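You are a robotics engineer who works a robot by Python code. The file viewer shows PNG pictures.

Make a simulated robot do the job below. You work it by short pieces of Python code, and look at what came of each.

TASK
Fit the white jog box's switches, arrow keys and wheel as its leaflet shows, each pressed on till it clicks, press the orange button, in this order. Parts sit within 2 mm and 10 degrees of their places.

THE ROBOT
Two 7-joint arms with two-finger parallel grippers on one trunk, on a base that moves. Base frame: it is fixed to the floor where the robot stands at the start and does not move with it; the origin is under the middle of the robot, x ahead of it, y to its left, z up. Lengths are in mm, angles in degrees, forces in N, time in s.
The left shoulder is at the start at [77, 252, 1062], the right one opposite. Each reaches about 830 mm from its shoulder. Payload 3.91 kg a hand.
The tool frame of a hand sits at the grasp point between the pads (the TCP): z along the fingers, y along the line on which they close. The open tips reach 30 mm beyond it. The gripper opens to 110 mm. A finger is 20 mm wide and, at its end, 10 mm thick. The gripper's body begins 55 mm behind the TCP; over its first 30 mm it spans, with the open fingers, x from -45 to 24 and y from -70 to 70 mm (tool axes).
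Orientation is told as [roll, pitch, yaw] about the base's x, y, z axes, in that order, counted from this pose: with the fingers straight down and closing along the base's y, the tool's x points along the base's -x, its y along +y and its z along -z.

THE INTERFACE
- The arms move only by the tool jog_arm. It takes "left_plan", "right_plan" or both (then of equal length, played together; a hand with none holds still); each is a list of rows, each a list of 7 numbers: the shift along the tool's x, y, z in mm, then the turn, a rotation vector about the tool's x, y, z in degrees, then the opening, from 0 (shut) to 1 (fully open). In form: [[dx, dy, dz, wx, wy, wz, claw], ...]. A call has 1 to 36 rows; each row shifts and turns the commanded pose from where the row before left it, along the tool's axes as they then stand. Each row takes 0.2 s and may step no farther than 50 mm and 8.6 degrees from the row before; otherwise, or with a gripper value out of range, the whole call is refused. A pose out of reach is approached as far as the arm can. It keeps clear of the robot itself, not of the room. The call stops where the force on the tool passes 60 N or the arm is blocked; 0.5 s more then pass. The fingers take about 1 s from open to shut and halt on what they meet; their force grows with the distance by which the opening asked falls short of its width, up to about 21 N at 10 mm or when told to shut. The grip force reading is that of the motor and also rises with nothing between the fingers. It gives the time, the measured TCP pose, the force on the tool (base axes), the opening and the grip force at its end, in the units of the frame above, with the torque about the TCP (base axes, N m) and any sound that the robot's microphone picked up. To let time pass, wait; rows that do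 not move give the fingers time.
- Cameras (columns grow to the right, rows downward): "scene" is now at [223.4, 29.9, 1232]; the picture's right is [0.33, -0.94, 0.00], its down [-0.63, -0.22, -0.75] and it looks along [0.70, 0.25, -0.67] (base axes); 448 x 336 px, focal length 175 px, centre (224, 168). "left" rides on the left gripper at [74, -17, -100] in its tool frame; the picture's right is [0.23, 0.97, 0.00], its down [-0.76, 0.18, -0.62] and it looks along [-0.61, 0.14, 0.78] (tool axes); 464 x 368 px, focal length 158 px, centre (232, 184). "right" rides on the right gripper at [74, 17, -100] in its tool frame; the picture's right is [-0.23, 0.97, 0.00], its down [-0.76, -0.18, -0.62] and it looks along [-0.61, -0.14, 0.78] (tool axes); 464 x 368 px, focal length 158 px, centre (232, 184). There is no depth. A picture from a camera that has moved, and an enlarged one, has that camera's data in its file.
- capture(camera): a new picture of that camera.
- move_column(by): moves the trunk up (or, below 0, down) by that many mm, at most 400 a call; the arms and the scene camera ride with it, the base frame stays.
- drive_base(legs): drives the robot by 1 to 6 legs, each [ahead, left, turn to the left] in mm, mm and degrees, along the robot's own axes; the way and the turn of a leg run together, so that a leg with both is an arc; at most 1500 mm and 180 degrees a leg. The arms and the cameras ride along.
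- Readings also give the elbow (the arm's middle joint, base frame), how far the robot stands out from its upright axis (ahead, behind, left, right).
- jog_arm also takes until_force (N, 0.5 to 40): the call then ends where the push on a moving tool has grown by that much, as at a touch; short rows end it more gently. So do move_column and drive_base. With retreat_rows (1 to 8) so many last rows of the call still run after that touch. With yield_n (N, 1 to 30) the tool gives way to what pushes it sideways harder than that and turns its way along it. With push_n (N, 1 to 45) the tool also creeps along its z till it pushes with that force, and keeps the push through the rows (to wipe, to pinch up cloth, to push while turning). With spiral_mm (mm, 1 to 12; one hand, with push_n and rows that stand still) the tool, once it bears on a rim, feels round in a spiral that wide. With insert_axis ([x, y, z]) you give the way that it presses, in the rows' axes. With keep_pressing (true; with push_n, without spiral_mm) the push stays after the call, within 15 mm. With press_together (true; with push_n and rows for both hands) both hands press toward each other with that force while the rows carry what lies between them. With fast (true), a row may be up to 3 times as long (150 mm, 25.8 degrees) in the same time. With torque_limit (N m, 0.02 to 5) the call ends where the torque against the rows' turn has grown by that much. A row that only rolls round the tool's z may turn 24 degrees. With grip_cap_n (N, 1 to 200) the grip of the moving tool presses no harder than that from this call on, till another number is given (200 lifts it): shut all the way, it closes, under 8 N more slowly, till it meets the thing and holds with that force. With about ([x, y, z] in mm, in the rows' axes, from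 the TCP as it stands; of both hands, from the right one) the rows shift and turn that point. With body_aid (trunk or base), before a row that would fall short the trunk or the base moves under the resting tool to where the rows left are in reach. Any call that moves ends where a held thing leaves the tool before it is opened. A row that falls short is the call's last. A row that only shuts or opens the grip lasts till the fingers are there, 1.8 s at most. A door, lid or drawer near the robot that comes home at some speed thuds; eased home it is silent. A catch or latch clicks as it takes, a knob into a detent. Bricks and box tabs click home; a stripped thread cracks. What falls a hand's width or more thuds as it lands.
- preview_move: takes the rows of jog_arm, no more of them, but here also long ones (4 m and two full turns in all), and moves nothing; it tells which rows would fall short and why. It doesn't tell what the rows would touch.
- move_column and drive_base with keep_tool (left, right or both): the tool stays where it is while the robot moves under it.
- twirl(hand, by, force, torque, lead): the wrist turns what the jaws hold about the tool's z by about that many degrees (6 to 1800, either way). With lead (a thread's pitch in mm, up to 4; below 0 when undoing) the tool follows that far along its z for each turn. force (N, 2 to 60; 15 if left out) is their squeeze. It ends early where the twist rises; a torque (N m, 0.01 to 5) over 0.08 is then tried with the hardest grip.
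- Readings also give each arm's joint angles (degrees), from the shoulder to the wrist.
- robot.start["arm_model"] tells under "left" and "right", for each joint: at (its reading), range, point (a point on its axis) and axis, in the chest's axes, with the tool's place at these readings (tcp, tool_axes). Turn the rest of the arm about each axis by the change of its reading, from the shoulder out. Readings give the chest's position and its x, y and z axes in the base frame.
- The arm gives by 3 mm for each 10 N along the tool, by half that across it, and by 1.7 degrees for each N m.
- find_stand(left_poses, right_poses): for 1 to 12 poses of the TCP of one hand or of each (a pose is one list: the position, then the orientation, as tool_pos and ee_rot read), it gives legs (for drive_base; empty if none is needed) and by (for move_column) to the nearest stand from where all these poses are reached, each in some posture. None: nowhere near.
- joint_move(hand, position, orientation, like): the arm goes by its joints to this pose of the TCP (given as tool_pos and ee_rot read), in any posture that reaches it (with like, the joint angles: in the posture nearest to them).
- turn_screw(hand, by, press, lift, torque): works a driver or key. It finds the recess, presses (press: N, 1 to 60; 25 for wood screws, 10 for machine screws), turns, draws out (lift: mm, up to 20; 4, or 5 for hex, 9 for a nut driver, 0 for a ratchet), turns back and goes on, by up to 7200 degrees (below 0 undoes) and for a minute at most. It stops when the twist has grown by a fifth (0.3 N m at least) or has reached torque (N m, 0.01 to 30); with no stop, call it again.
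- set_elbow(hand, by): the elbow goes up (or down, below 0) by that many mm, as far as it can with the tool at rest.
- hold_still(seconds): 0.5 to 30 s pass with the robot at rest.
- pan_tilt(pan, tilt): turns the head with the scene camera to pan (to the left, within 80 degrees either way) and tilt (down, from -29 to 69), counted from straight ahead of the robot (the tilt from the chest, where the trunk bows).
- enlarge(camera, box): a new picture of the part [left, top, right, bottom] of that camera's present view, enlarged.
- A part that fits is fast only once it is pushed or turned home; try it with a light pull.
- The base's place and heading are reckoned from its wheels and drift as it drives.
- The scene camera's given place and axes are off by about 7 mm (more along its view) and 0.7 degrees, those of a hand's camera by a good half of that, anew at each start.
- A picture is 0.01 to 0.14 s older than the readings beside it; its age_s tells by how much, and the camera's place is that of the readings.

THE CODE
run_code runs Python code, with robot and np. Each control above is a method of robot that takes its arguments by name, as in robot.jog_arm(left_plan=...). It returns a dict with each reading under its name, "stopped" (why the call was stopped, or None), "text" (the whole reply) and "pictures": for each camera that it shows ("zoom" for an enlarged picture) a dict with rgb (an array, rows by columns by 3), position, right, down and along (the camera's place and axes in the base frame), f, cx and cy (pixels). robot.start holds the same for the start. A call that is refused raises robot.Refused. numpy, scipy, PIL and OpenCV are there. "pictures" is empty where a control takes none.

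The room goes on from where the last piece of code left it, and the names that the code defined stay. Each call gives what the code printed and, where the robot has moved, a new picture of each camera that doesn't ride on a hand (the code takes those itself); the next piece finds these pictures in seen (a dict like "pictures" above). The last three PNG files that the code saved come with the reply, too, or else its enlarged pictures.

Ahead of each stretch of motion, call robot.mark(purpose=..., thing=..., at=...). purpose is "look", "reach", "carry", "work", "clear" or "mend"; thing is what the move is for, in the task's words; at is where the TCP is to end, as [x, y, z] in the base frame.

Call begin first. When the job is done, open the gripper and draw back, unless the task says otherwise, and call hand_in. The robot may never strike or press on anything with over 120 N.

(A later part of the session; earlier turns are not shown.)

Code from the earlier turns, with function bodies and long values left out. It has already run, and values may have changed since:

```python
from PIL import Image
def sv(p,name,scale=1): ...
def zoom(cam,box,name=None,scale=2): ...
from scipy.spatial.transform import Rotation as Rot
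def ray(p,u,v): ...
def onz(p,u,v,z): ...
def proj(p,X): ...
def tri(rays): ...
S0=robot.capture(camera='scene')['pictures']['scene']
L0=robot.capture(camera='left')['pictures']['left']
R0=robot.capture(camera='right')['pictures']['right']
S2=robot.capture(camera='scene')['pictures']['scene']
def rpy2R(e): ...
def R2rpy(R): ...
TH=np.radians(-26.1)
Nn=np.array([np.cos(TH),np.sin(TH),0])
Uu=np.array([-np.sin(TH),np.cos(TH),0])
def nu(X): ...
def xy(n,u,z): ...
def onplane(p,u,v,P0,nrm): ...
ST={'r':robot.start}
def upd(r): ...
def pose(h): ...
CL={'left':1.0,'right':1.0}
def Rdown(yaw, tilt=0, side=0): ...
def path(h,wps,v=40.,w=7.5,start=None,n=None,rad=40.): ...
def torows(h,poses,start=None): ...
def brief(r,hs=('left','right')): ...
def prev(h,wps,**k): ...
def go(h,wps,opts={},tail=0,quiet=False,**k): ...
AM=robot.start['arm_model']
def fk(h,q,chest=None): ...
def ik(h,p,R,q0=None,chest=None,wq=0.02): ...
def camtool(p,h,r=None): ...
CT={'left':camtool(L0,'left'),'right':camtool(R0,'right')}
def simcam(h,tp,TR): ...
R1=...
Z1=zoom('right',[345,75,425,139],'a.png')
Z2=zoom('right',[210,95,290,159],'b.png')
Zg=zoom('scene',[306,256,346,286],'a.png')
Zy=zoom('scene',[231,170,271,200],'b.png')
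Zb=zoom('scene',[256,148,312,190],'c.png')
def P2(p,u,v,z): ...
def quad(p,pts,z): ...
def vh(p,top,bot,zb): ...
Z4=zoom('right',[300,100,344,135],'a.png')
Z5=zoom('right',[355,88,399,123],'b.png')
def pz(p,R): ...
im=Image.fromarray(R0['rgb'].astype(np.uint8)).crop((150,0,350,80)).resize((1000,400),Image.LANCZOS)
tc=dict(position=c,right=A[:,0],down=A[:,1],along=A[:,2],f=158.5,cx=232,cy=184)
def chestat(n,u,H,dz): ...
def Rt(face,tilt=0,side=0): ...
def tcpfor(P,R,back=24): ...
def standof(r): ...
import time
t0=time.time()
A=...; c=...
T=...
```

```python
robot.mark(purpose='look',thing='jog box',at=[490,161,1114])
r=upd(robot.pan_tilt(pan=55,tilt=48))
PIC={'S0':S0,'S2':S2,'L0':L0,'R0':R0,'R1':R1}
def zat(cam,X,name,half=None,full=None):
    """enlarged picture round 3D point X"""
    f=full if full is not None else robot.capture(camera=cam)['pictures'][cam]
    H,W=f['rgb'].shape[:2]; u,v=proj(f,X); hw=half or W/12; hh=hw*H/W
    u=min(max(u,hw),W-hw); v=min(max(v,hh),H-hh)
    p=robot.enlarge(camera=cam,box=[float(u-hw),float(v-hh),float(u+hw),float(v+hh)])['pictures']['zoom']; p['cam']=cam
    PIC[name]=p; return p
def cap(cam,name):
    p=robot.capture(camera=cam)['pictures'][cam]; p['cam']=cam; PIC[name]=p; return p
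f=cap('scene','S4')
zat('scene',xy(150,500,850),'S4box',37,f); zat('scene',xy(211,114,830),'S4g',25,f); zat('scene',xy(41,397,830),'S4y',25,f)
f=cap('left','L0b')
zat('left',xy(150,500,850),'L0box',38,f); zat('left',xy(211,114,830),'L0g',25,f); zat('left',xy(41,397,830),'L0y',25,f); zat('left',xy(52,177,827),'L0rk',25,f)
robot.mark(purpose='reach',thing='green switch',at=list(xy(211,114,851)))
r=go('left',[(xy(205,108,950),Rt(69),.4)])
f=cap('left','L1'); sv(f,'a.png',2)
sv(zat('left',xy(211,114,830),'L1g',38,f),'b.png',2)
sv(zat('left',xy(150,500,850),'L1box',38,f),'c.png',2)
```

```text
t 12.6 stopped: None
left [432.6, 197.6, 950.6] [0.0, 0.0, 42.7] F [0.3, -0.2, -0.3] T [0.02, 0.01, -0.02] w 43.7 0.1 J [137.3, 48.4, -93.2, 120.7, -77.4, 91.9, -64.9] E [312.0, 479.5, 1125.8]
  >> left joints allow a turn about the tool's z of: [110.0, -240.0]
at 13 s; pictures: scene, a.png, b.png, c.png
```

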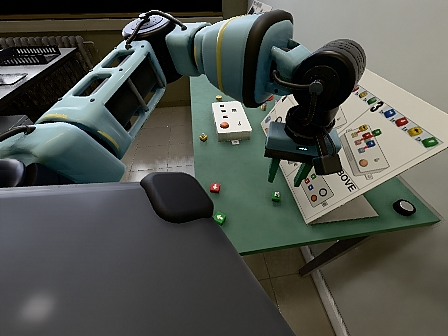

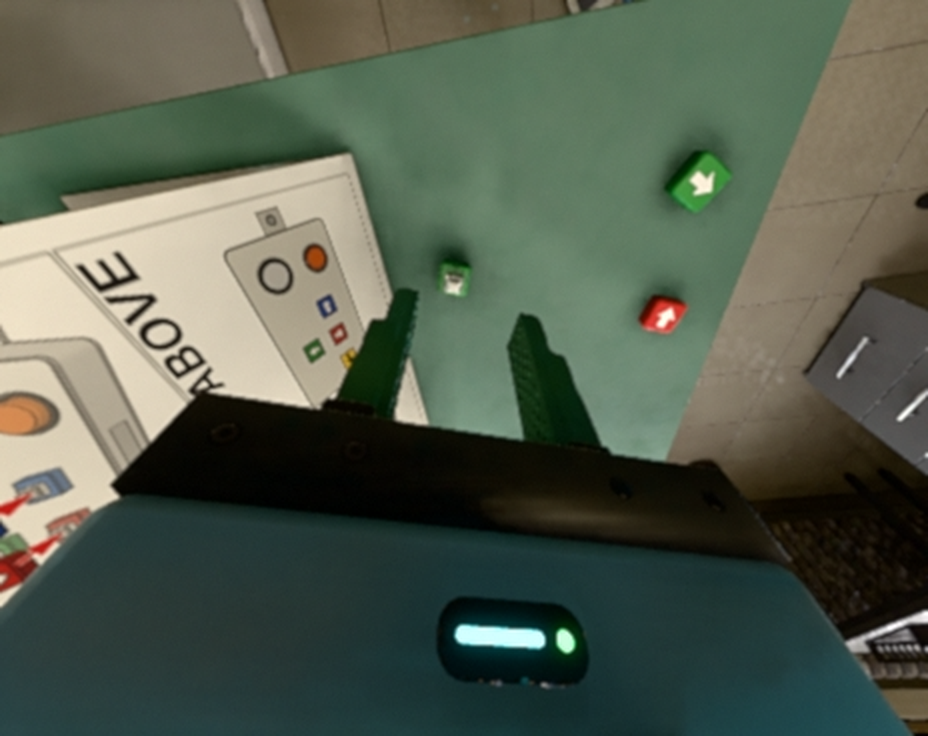

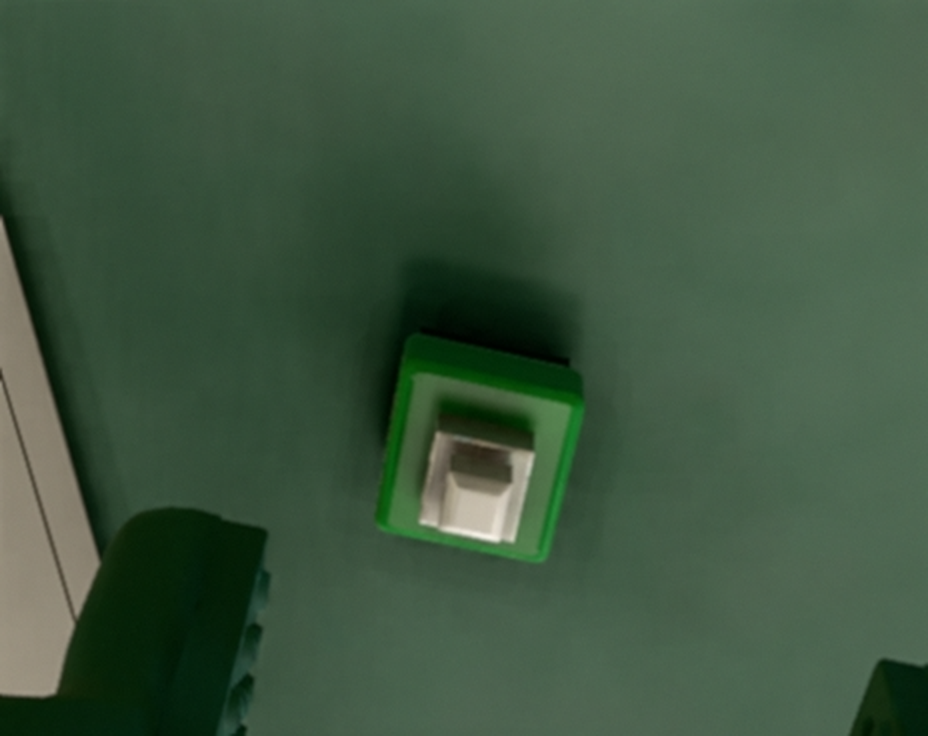

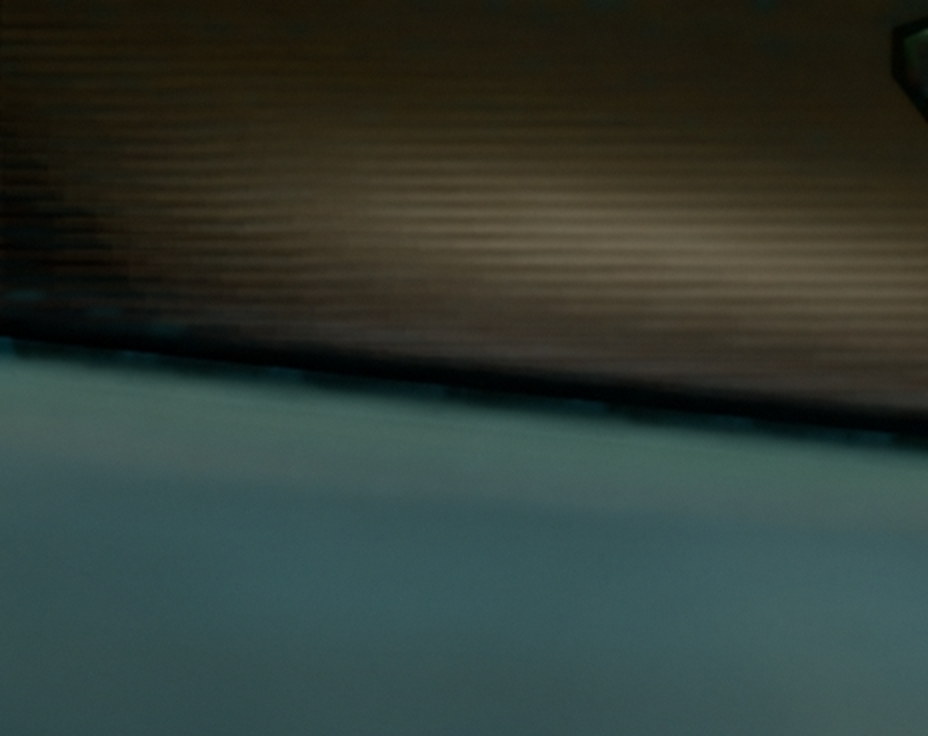

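```python
def show(names,out,scale=2):
    ims=[Image.fromarray(PIC[n]['rgb'].astype(np.uint8)) for n in names]
    ims=[i.resize((i.width*scale,i.height*scale),Image.LANCZOS) for i in ims]
    W=sum(i.width for i in ims);H=max(i.height for i in ims); o=Image.new('RGB',(W,H));x=0
    for i in ims:o.paste(i,(x,0));x+=i.width
    o.save(out)
def svg(p,name,scale=2,g=0.55):
    a=(np.asarray(p['rgb'])/255.)**g*255
    Image.fromarray(a.astype(np.uint8)).resize((a.shape[1]*scale,a.shape[0]*scale),Image.LANCZOS).save(name)
p=robot.enlarge(camera='left',box=[183,128,283,207])['pictures']['zoom'];p['cam']='left';PIC['L1f']=p; svg(p,'a.png')
f=cap('scene','S5')
tp,TR=pose('left')
svg(zat('scene',tp+[0,0,-10],'S5f',30,f),'b.png')
svg(zat('scene',tp+[0,0,120],'S5w',80,f),'c.png')
f=PIC['L1']
zat('left',xy(52,177,827),'L1rk',38,f);zat('left',xy(53,84,827),'L1gk',38,f)
zat('left',xy(285,100,860),'L1leaf',50,f)
```

```text
at 13 s; pictures: a.png, b.png, c.png
```

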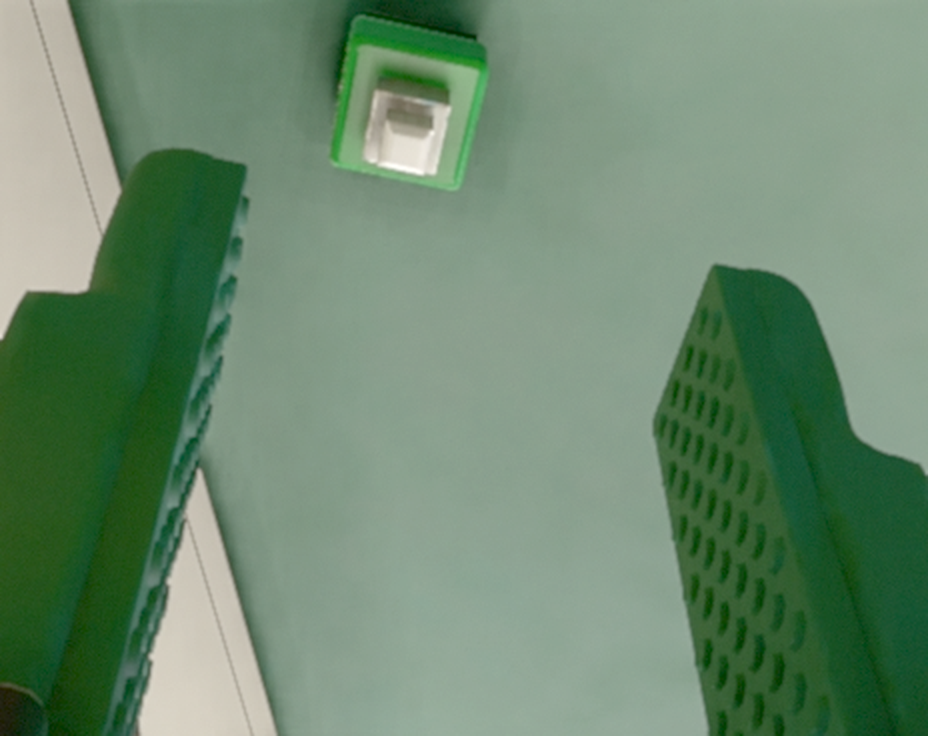

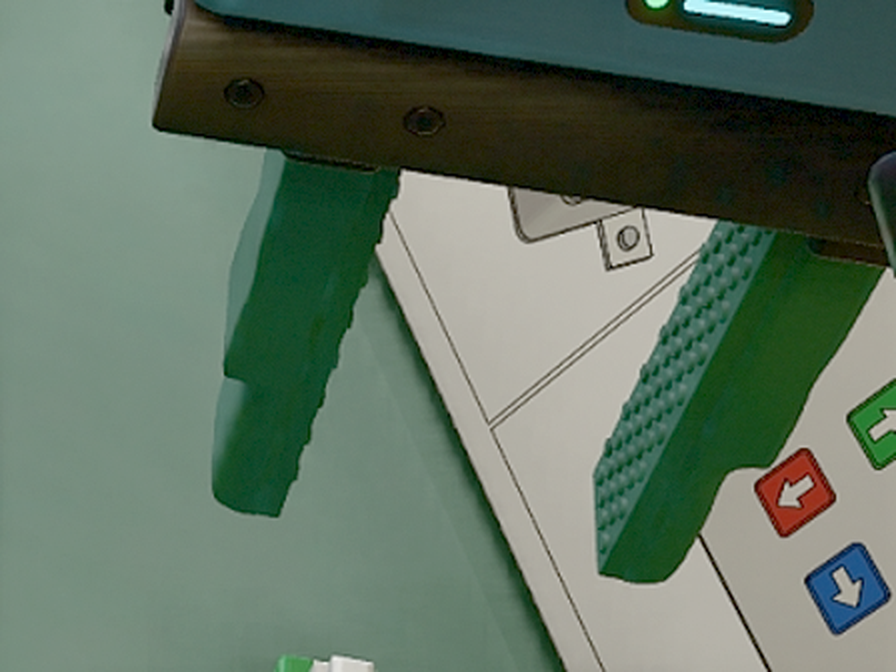

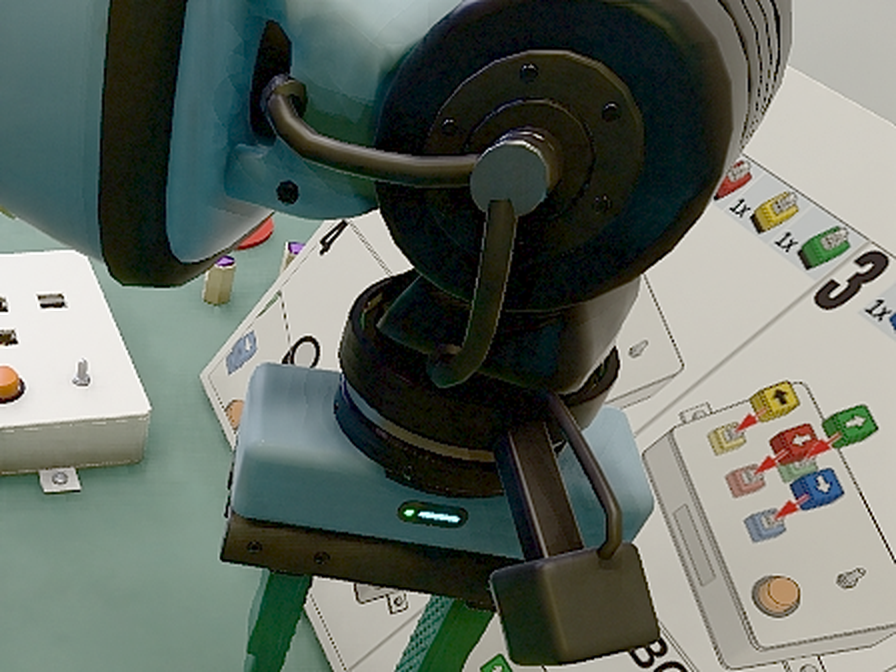

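```python
svg(PIC['L0rk'],'a.png',g=.8);svg(PIC['L1rk'],'b.png',g=.8);svg(PIC['L0g'],'c.png',g=.8)
```

```text
at 13 s; pictures: a.png, b.png, c.png
```

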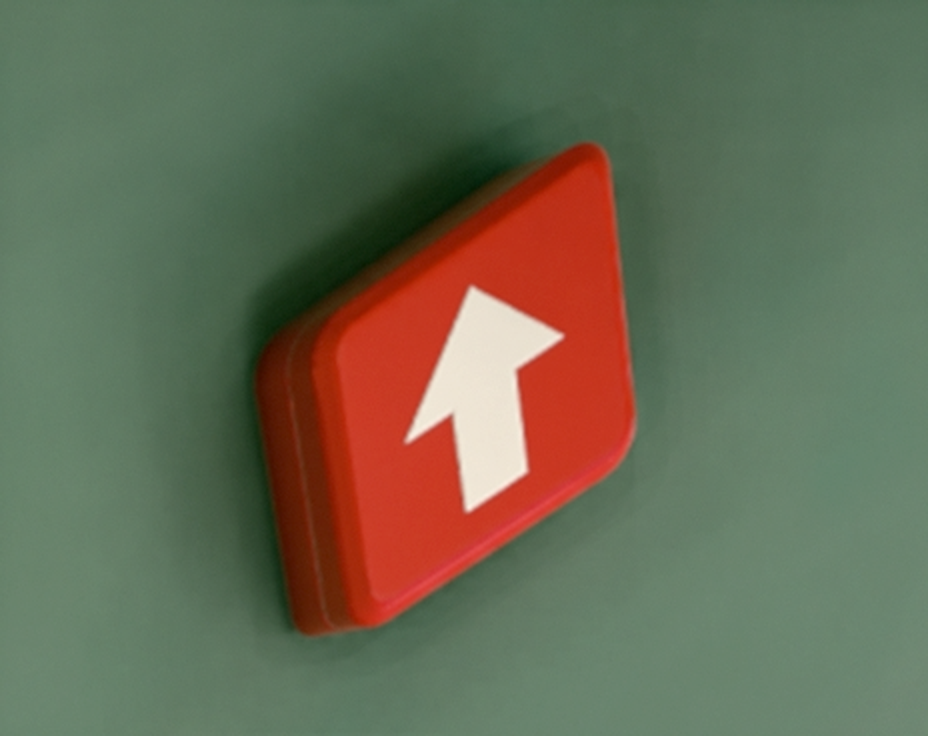

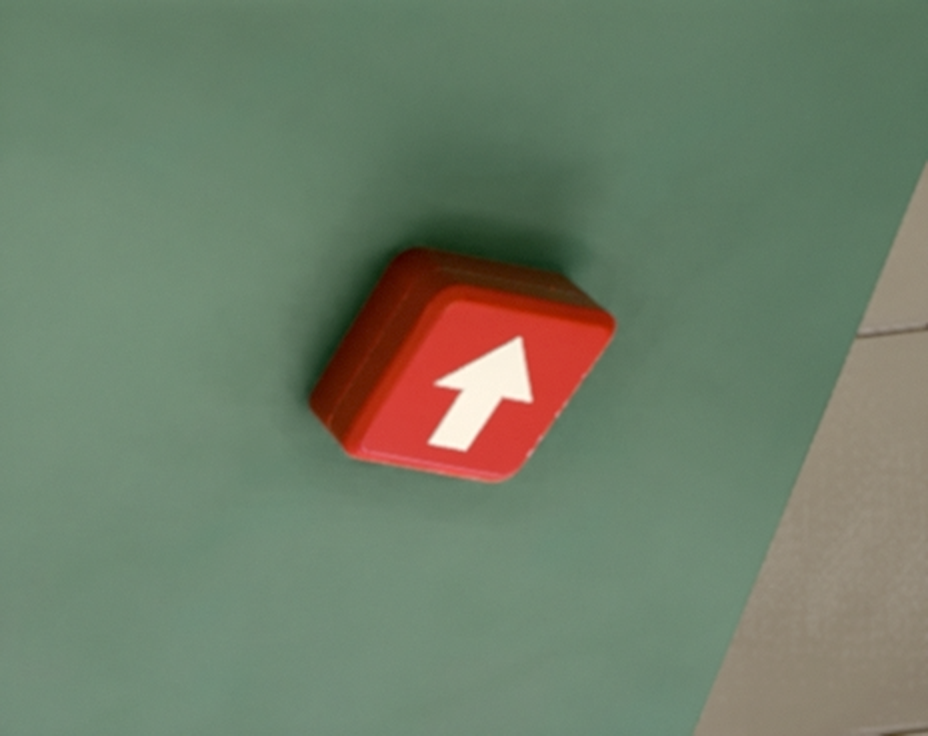

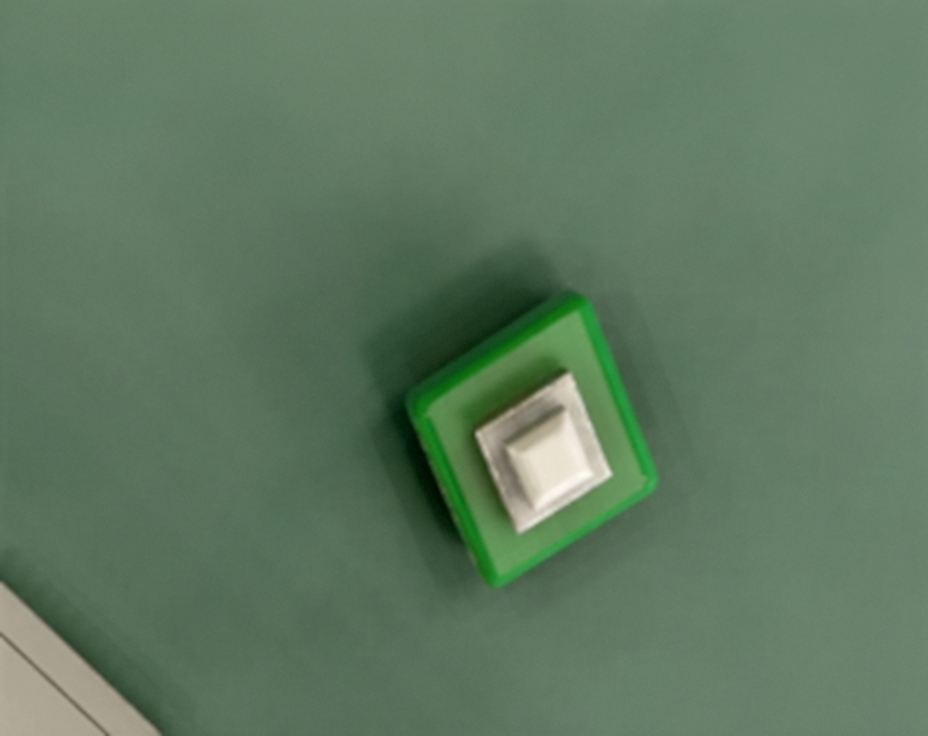

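```python
f=PIC['S5']
svg(zat('scene',xy(52,130,827),'S5k',32,f),'a.png',g=.8);svg(PIC['S4g'],'b.png',g=.8);svg(PIC['L0box'],'c.png',g=1)
```

```text
at 13 s; pictures: a.png, b.png, c.png
```

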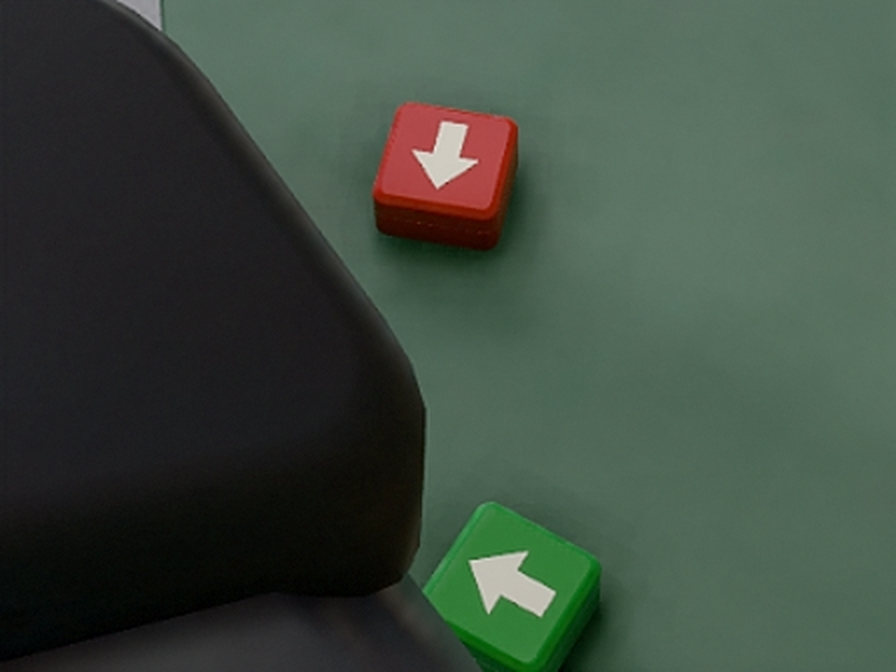

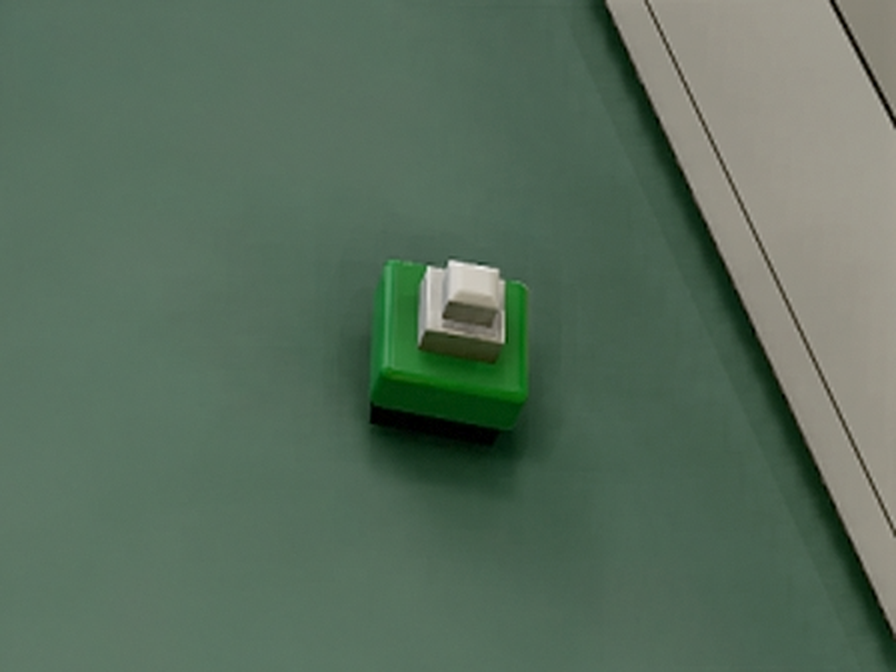

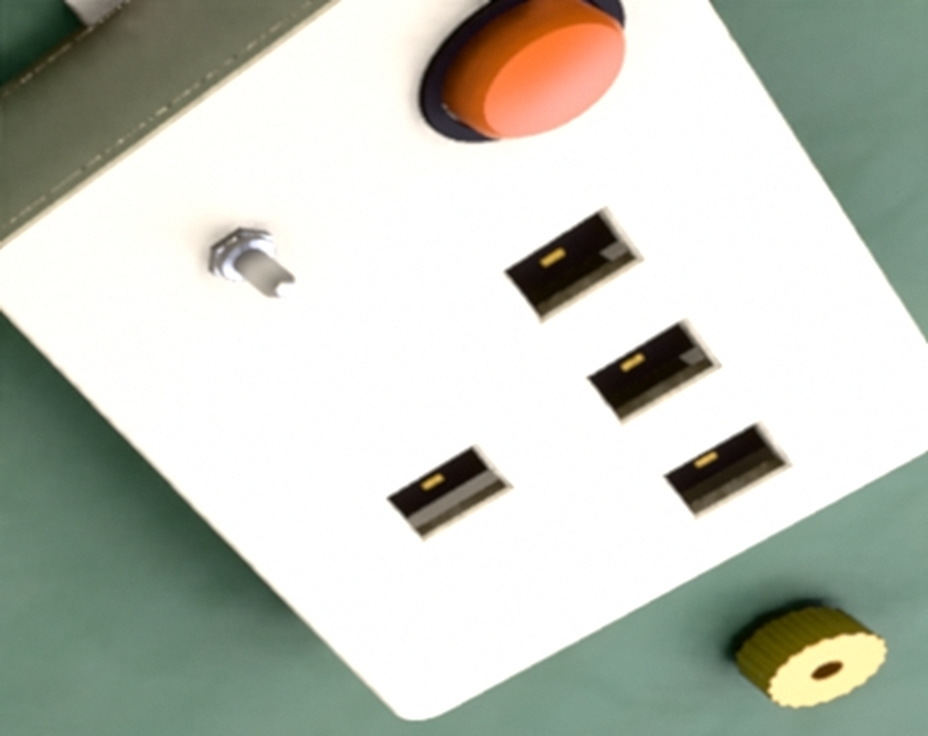

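```python
import itertools
for n_,c_ in (('S0','scene'),('S2','scene'),('L0','left'),('R0','right'),('R1','right')): PIC[n_]['cam']=c_
for n_,p_,c_ in (('Zg',Zg,'scene'),('Zy',Zy,'scene'),('Zb',Zb,'scene'),('Z1',Z1,'right'),('Z2',Z2,'right'),('Z4',Z4,'right'),('Z5',Z5,'right')): p_['cam']=c_; PIC[n_]=p_
def mkCT(s):
    al=np.array([-0.6065,-s*0.1422,0.7822]);al/=np.linalg.norm(al); rt=np.array([-s*0.1422,0.6065,0]);rt/=np.linalg.norm(rt)
    return np.array([73.8,s*17.1,-100.]),np.array([rt,np.cross(al,rt),al]).T
CT={'left':mkCT(-1),'right':mkCT(1)}
def camR(p):
    M=np.array([p['right'],p['down'],p['along']],float).T; U,_,V=np.linalg.svd(M); return U@V
def toolof(p):
    c,A=CT[p['cam']]; R=camR(p)@A.T; return np.array(p['position'])-R@c,R
# parameters: name -> [value, prior mean, prior sigma]
PAR={}
def par(n,v,s): v=np.atleast_1d(np.array(v,float)); PAR[n]=[v.copy(),v.copy(),np.ones_like(v)*np.array(s,float)]
for c_,s_,a_ in(('left',3,.35),('right',3,.35),('scene',6,.7)): par('cam_'+c_,[0]*6,[s_]*3+[a_]*3)
par('zt',815,5); par('collar',[5.5,21],[.5,2]); par('arrow',[8.3,0,6.5,-8.3,2.5,12],[1,1,1,.5,1,1]); par('pad',[9,0,30],[2,.4,.2]); par('boxd',[42,10,36],[1,1,3])
def obj(n,nn,uu,ang): X=xy(nn,uu,0); par(n,[X[0],X[1],ang+np.degrees(TH)],[30,30,20])
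obj('gsw',211,114,-21);obj('ysw',41,397,45);obj('rkey',52,177,-92);obj('gkey',53,84,150);obj('box',133,515,0)
obj('bsw',497,366,7);obj('rsw',509,469,33);obj('bkey',524,230,182)
SQ=np.array([[1,1],[-1,1],[-1,-1],[1,-1.]])
HOLE={'r':(0,0),'y':(0,1),'b':(0,-1),'g':(1,0)}
def local(feat,V):
    if feat=='collar': c,h=V['collar']; return np.c_[SQ*c,[h]*4]
    if feat=='arrow':
        L,b,wb,T,wt,h=V['arrow']; return np.array([[L,0,h],[b,wb,h],[b,-wb,h],[T,wt,h],[T,-wt,h]])
    if feat.startswith('hole'):
        P,w,h=V['boxd']; return np.c_[SQ*w+np.array(HOLE[feat[-1]])*P,[h]*4]
    return XF[feat](V)
XF={}
def Rz(a): a=np.radians(a); c,s=np.cos(a),np.sin(a); return np.array([[c,-s,0],[s,c,0],[0,0,1.]])
def world(o,feat,V):
    if o.startswith('tool:'):
        _,pn,w=o.split(':'); tp,R=toolof(PIC[pn]); a,b,z=V['pad']; y=float(w)/2+b
        return tp+np.array([[a,y,z],[-a,y,z],[a,-y,z],[-a,-y,z]])@R.T
    v=V[o]
    if len(v)==3 : return local(feat,V)@Rz(v[2]).T+np.array([v[0],v[1],V['zt'][0]])
    if len(v)==4 : return local(feat,V)@Rz(v[2]).T+np.array([v[0],v[1],v[3]])
    return local(feat,V)@(Rz(v[2])@Rot.from_rotvec([v[4],v[5],0],degrees=True).as_matrix()).T+np.array([v[0],v[1],v[3]])
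def shotkey(p): return 'shot_%s_%.0f_%.0f_%.0f'%(p['cam'],*p['position'])
def fixed(p,V=None):
    V=V or vals(); d=V['cam_'+p['cam']]+V.get(shotkey(p),0); R=camR(p); B=R@Rot.from_rotvec(d[3:],degrees=True).as_matrix()
    return dict(position=np.array(p['position'])+R@d[:3],right=B[:,0],down=B[:,1],along=B[:,2],f=p['f'],cx=p['cx'],cy=p['cy'])
def vals(): return {k:v[0] for k,v in PAR.items()}
OBS=[]
def see(pn,o,feat,pts,idx=None,sig=1.2):
    p=PIC[pn]; pts=np.array(pts,float)/2; V=vals(); m=proj(fixed(p,V),world(o,feat,V))
    if idx is None:
        best=None
        for I in itertools.permutations(range(len(m)),len(pts)):
            d=m[list(I)]-pts; e=((d-d.mean(0))**2).sum()+0.02*(d.mean(0)**2).sum()
            if best is None or e<best[0]: best=(e,list(I))
        idx=best[1]
    if shotkey(p) not in PAR: par(shotkey(p),[0]*6,[.3]*3+[.05]*3 if p['cam']!='scene' else [.8]*3+[.12]*3)
    OBS[:]=[x for x in OBS if (x[0],x[1],x[2])!=(pn,o,feat)]
    OBS.append((pn,o,feat,list(idx),pts,sig))
def solve(verbose=True,free=None,obs=None):
    obs=obs if obs is not None else OBS
    keys=[k for k in PAR if free is None or k in free]; sz=np.cumsum([0]+[len(PAR[k][0]) for k in keys]); V=vals()
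    x0=np.concatenate([PAR[k][0] for k in keys]); mu=np.concatenate([PAR[k][1] for k in keys]); sg=np.concatenate([PAR[k][2] for k in keys])
    def one(ob,V):
        pn,o,ft,I,pts,s=ob; return ((proj(fixed(PIC[pn],V),world(o,ft,V)[I])-pts)/s).ravel()
    def dep(k,ob):
        p=PIC[ob[0]]
        if k.startswith('shot_'): return k==shotkey(p)
        if k.startswith('cam_'): return k=='cam_'+p['cam']
        if k in('zt','collar','arrow','pad','boxd') or k.startswith('d_'): return True
        return k==ob[1]
    x=x0.copy()
    for it in range(6):
        for i,k in enumerate(keys): V[k]=x[sz[i]:sz[i+1]].copy()
        rs=[one(ob,V) for ob in obs]; off=np.cumsum([0]+[len(r_) for r_ in rs]); r_=np.concatenate(rs); J=np.zeros((len(r_),len(x)))
        for i,k in enumerate(keys):
            D=[j for j,ob in enumerate(obs) if dep(k,ob)]
            for a in range(sz[i+1]-sz[i]):
                V[k][a]+=1e-3
                for j in D: J[off[j]:off[j+1],sz[i]+a]=(one(obs[j],V)-rs[j])/1e-3
                V[k][a]-=1e-3
        w=1/np.maximum(1,np.abs(r_)/2) if it>0 else np.ones(len(r_))
        Hh=J.T@(J*w[:,None])+np.diag(1/sg**2); dx=-np.linalg.solve(Hh,J.T@(w*r_)+(x-mu)/sg**2); x+=dx
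        if np.abs(dx).max()<.01: break
    sd=np.sqrt(np.diag(np.linalg.inv(Hh))); SD.update({k:sd[sz[i]:sz[i+1]] for i,k in enumerate(keys)})
    for i,k in enumerate(keys): PAR[k][0]=x[sz[i]:sz[i+1]].copy()
    V=vals()
    if verbose: print('res px:',[(ob[0],ob[2],round(float(np.abs(one(ob,V)).max()*ob[5]),1)) for ob in obs][-verbose if verbose>1 else 0:])
SD={}
def pp(*ks):
    for k in ks: print(k,PAR[k][0],'+-',SD.get(k))
see('L0rk','rkey','arrow',[(471,285),(564,336),(404,444),(528,471),(466,514)])
see('L1rk','rkey','arrow',[(521,335),(533,402),(433,385),(466,451),(427,444)])
see('S5k','rkey','arrow',[(438,189),(411,149),(479,161),(442,121),(468,125)])
see('S5k','gkey','arrow',[(467,560),(529,550),(489,615),(556,592),(541,617)])
see('L0g','gsw','collar',[(569,373),(474,432),(519,533),(613,474)],sig=1.5)
see('L1g','gsw','collar',[(436,432),(535,451),(514,543),(418,523)])
see('S4g','gsw','collar',[(427,266),(423,330),(504,342)],sig=1.5)
see('Zg','gsw','collar',[(437,219),(556,272),(553,378),(428,318)],sig=1.5)
see('L0box','box','holeb',[(503,271),(608,206),(644,260),(541,323)]);see('L0box','box','holer',[(586,377),(686,318),(722,366),(621,424)])
see('L0box','box','holey',[(663,477),(761,421),(793,464),(696,518)]);see('L0box','box','holeg',[(386,497),(477,444),(515,487),(423,541)])
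for h_,q_ in zip('yrbg',([(250,124),(326,129),(331,170),(255,164)],[(263,208),(343,214),(348,259),(268,252)],[(276,301),(361,308),(367,356),(282,349)],[(431,222),(512,228),(521,273),(440,266)])): see('Zb','box','hole'+h_,q_)
see('L1f','tool:L1:43.7','pad',[(246,165),(714,264),(653,422)],idx=[2,0,1])
see('S5f','tool:L1:43.7','pad',[(278,517),(598,573),(594,470)],idx=[0,2,3])
solve(); pp('cam_left','cam_scene','zt','collar','arrow','pad','boxd','gsw','box','rkey')
print(toolof(PIC['L1'])[0],R2rpy(toolof(PIC['L1'])[1]),pose('left')[0])
```

```text
res px: [('L0rk', 'arrow', 0.5), ('L1rk', 'arrow', 0.6), ('S5k', 'arrow', 0.7), ('S5k', 'arrow', 0.5), ('L0g', 'collar', 0.9), ('L1g', 'collar', 0.5), ('S4g', 'collar', 0.9), ('Zg', 'collar', 1.0), ('L0box', 'holeb', 1.0), ('L0box', 'holer', 0.6), ('L0box', 'holey', 0.8), ('L0box', 'holeg', 0.7), ('Zb', 'holey', 0.8), ('Zb', 'holer', 0.9), ('Zb', 'holeb', 1.2), ('Zb', 'holeg', 0.9), ('L1f', 'pad', 0.9), ('S5f', 'pad', 0.6)]
cam_left [-0.83  0.6   3.75  0.33 -0.04  0.15] +- [0.63 0.55 1.14 0.12 0.2  0.16]
cam_scene [  0.01 -10.59   2.37  -0.27  -0.32  -0.58] +- [1.98 2.13 1.58 0.23 0.25 0.21]
zt [820.09] +- [1.45]
collar [ 5.52 21.65] +- [0.06 1.25]
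arrow [ 8.03 -0.14  6.84 -8.2   2.7  11.98] +- [0.43 0.42 0.1  0.41 0.1  0.89]
pad [ 9.56  0.83 30.  ] +- [0.16 0.17 0.2 ]
boxd [42.06  9.88 36.53] +- [0.32 0.1  2.06]
gsw [449.26 206.9  -46.33] +- [0.45 0.63 0.61]
box [548.26 600.2  -25.82] +- [1.89 3.38 0.25]
rkey [ 332.36  324.1  -135.07] +- [0.75 0.92 0.57]
[433.19 197.54 950.44] [-0.05 -0.12 42.77] [432.6 197.6 950.6]
at 13 s; pictures: none, as the robot has not moved
```

```python
def here(h,name=None):
    p=robot.capture(camera=h)['pictures'][h]; p['cam']=h
    if name: PIC[name]=p
    return toolof(p)
def pose(h): return here(h)
v=PAR['gsw'][0]
tgt=np.array([v[0],v[1],860.5])
r=go('left',[(tgt+[0,0,35],Rdown(v[2]+90),.36),(tgt,None,.36)],v=30)
tp,R=here('left','L2'); print(tp,R2rpy(R))
def ztool(h,name,pt=(0,0,28),half=38):
    f=cap(h,name+'_full'); tp,R=toolof(f); return zat(h,tp+R@np.array(pt,float),name,half,f)
svg(ztool('left','L2g',half=42),'a.png',g=.7)
f=cap('scene','S6'); svg(zat('scene',tgt-[0,0,25],'S6g',25,f),'b.png',g=.7)
```

```text
t 14.1 stopped: None
left [449.8, 205.1, 860.0] [0.2, 0.1, 43.7] F [0.8, 0.3, 0.1] T [0.02, -0.01, 0.0] w 40.2 0.0 J [128.7, 48.5, -99.5, 119.0, -88.4, 84.0, -66.3] E [318.5, 479.9, 1081.1]
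  >> left joints allow a turn about the tool's z of: [100.0, -240.0]
[449.56 204.22 859.68] [ 0.14  0.12 43.49]
at 14 s; pictures: scene, a.png, b.png
```

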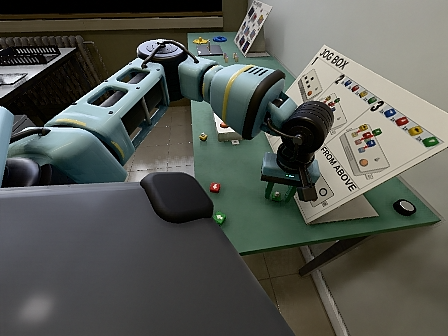

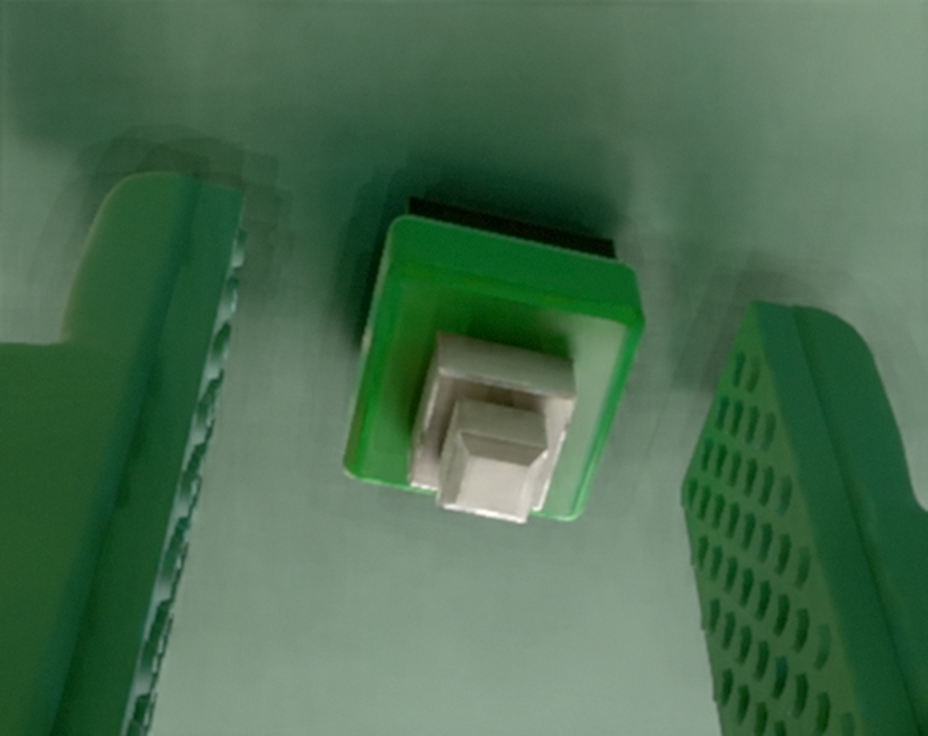

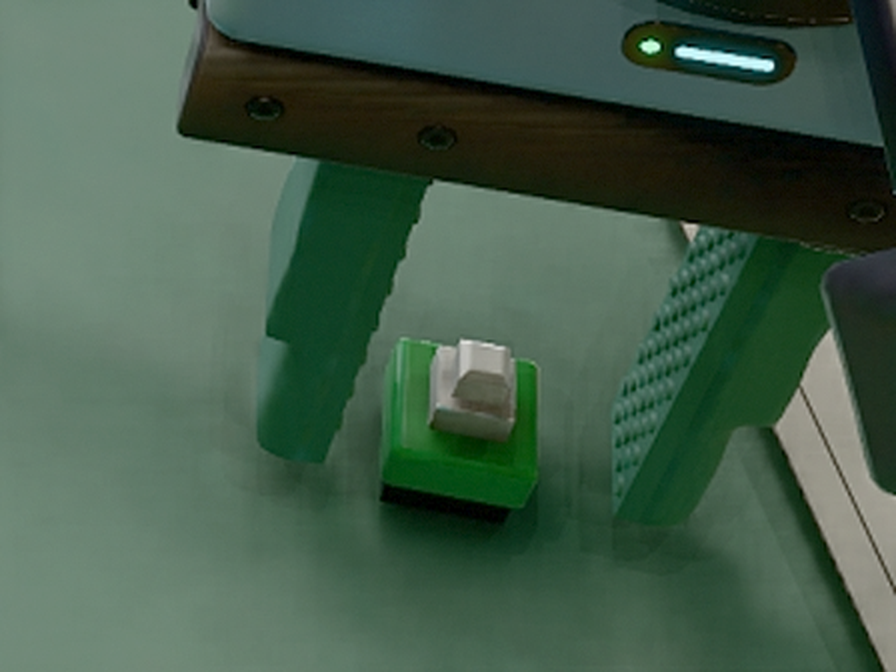

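```python
par('d_foot',[8.9,5],[1,1])
XF['foot']=lambda V: np.c_[SQ*V['d_foot'][0],[0]*4]
XF['collarb']=lambda V: np.c_[SQ*V['collar'][0],[V['collar'][1]-V['d_foot'][1]]*4]
def near2(pn,o,feat):
    # the two corners nearest the camera, in picture order left to right
    p=fixed(PIC[pn]); W=world(o,feat,vals()); I=np.argsort(np.linalg.norm(W-p['position'],axis=1))[:2]; return sorted(I,key=lambda i:proj(p,W[i])[0])
see('L2g','gsw','collar',[(438,371),(574,399),(410,483)])
see('L2g','gsw','collarb',[(437,331),(571,358)],idx=near2('L2g','gsw','collarb'))
see('L2g','gsw','foot',[(409,196),(613,240)],idx=near2('L2g','gsw','foot'))
see('S6g','gsw','foot',[(380,501),(507,521)],idx=near2('S6g','gsw','foot'),sig=1.5)
see('S6g','gsw','collarb',[(429,428),(508,442)],idx=near2('S6g','gsw','collarb'),sig=1.5)
see('L2g','tool:L2:40.2','pad',[(243,189),(752,301),(680,492)],idx=[2,0,1])
see('S6g','tool:L2:40.2','pad',[(324,463),(613,519),(613,407)],idx=[0,2,3],sig=1.5)
solve(9); pp('cam_left','zt','collar','d_foot','pad','gsw','box')
V=vals(); g=V['gsw']; gc=np.array([g[0],g[1],V['zt'][0]]); Rg=Rz(g[2]); p=fixed(PIC['L2g'])
tp,R=toolof(PIC['L2']); print('switch centre in tool',R.T@(gc-tp))
print('body lower edge',Rg.T@(onplane(p,510/2,239/2,gc-Rg[:,1]*10.2,Rg[:,1])-gc))
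print('body sides',[Rg.T@(onz(p,u/2,v/2,gc[2]+V['collar'][1]-V['d_foot'][1]-1)-gc) for u,v in [(362,380),(610,430),(570,520)]])
print('stem',[Rg.T@(onplane(p,u/2,v/2,gc-Rg[:,1]*3.5,Rg[:,1])-gc) for u,v in [(456,399),(544,415),(463,433),(548,451)]])
```

```text
res px: [('L1f', 'pad', 1.8), ('S5f', 'pad', 0.6), ('L2g', 'collar', 1.7), ('L2g', 'collarb', 0.5), ('L2g', 'foot', 0.4), ('S6g', 'foot', 1.1), ('S6g', 'collarb', 1.1), ('L2g', 'pad', 1.1), ('S6g', 'pad', 1.6)]
cam_left [-0.35  1.11  2.96  0.4  -0.22  0.06] +- [0.4  0.39 0.91 0.1  0.13 0.13]
zt [819.72] +- [0.8]
collar [ 5.49 21.64] +- [0.05 0.39]
d_foot [9.03 6.  ] +- [0.13 0.31]
pad [ 9.68  0.87 30.01] +- [0.11 0.13 0.2 ]
gsw [449.44 206.37 -46.31] +- [0.27 0.35 0.43]
box [548.68 599.7  -25.88] +- [1.51 2.76 0.22]
switch centre in tool [-1.48  1.55 39.96]
body lower edge [  0.58 -10.2    6.48]
body sides [array([10.47,  0.77, 14.64]), array([-10.51,   0.91,  14.64]), array([-9.62, 10.47, 14.64])]
stem [array([ 3.56, -3.5 , 21.97]), array([-3.46, -3.5 , 21.78]), array([ 3.  , -3.5 , 26.67]), array([-3.59, -3.5 , 26.89])]
at 14 s; pictures: none, as the robot has not moved
```

```python
def rowsgo(h,rows,**o):
    r=upd(robot.jog_arm(**{h+'_plan':[[float(x) for x in w] for w in rows]},**o)); CL[h]=rows[-1][6]; brief(r,(h,)); return r
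def holepos(k,V=None):
    V=V or vals(); return world('box','hole'+k,V).mean(0)
r=rowsgo('left',[[-1.5,1.5,2,0,0,0,.27],[0,0,0,0,0,0,0]])
here('left','L3'); svg(ztool('left','L3g',half=42),'a.png',g=.7)
```

```text
t 14.8 stopped: None
left [449.6, 207.0, 858.7] [0.2, 0.1, 43.7] F [-0.7, 0.2, -0.1] T [0.02, -0.03, -0.04] w 19.7 20.5 J [128.5, 49.0, -99.6, 119.0, -88.6, 83.9, -66.8] E [316.8, 480.4, 1083.5]
  >> left joints allow a turn about the tool's z of: [100.0, -240.0]
at 15 s; pictures: scene, a.png
```

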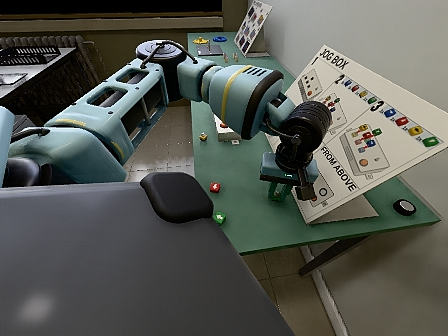

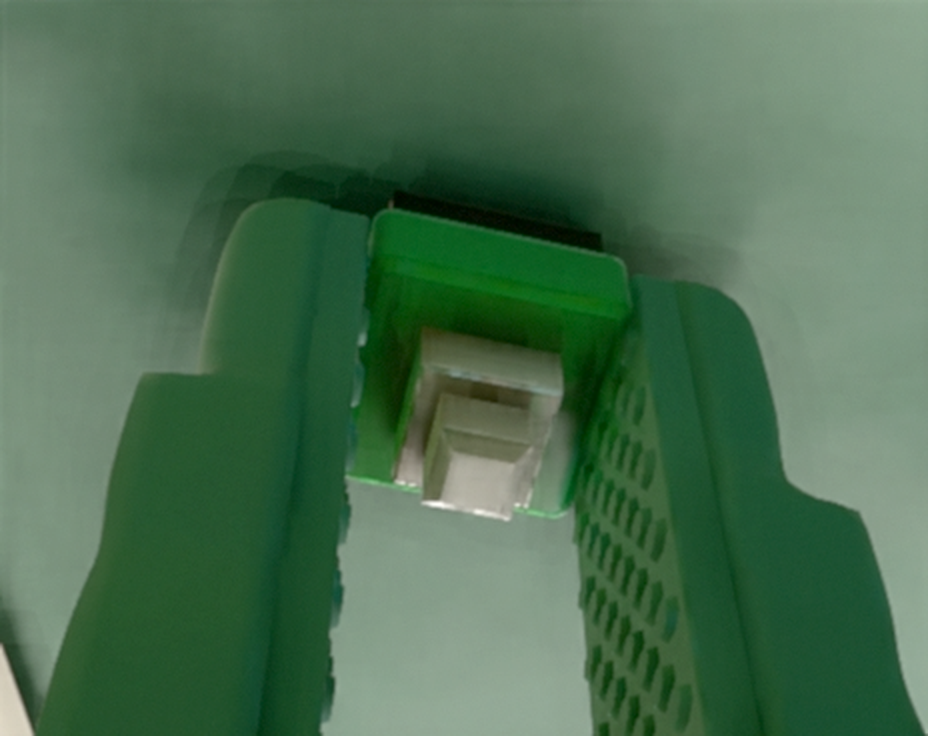

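```python
V=vals(); hg=holepos('g'); print(hg,nu(hg))
tp,R=pose('left')
robot.mark(purpose='carry',thing='green switch',at=list(hg+[0,0,31.5]))
Rb=Rdown(V['box'][2]+90)
r=go('left',[(tp+[0,0,80]-Nn*10,Rdown(48),0),(hg+[0,0,92]-Uu*40,Rb,0),(hg+[0,0,68],Rb,0)],v=42)
tp,R=here('left','L4'); print(tp,R2rpy(R))
sv(PIC['L4'],'a.png',2)
svg(ztool('left','L4g',(0,0,45),half=42),'b.png',g=.9)
svg(zat('left',holepos('b')+Uu*20,'L4h',55,PIC['L4']),'c.png',g=1)
```

```text
[586.48 581.35 855.92] [170.2  520.62 855.92]
t 18.1 stopped: None
left [586.0, 583.2, 919.4] [-0.2, 0.1, 64.4] F [0.3, 0.8, 0.1] T [-0.03, 0.02, 0.02] w 19.7 20.9 J [131.5, 56.0, -97.7, 48.1, -85.9, 93.3, -123.8] E [287.3, 510.5, 1092.4]
  >> left joints allow a turn about the tool's z of: [40.0, -290.0]
[583.61 584.3  920.27] [-0.1   0.   64.18]
at 18 s; pictures: scene, a.png, b.png, c.png
```

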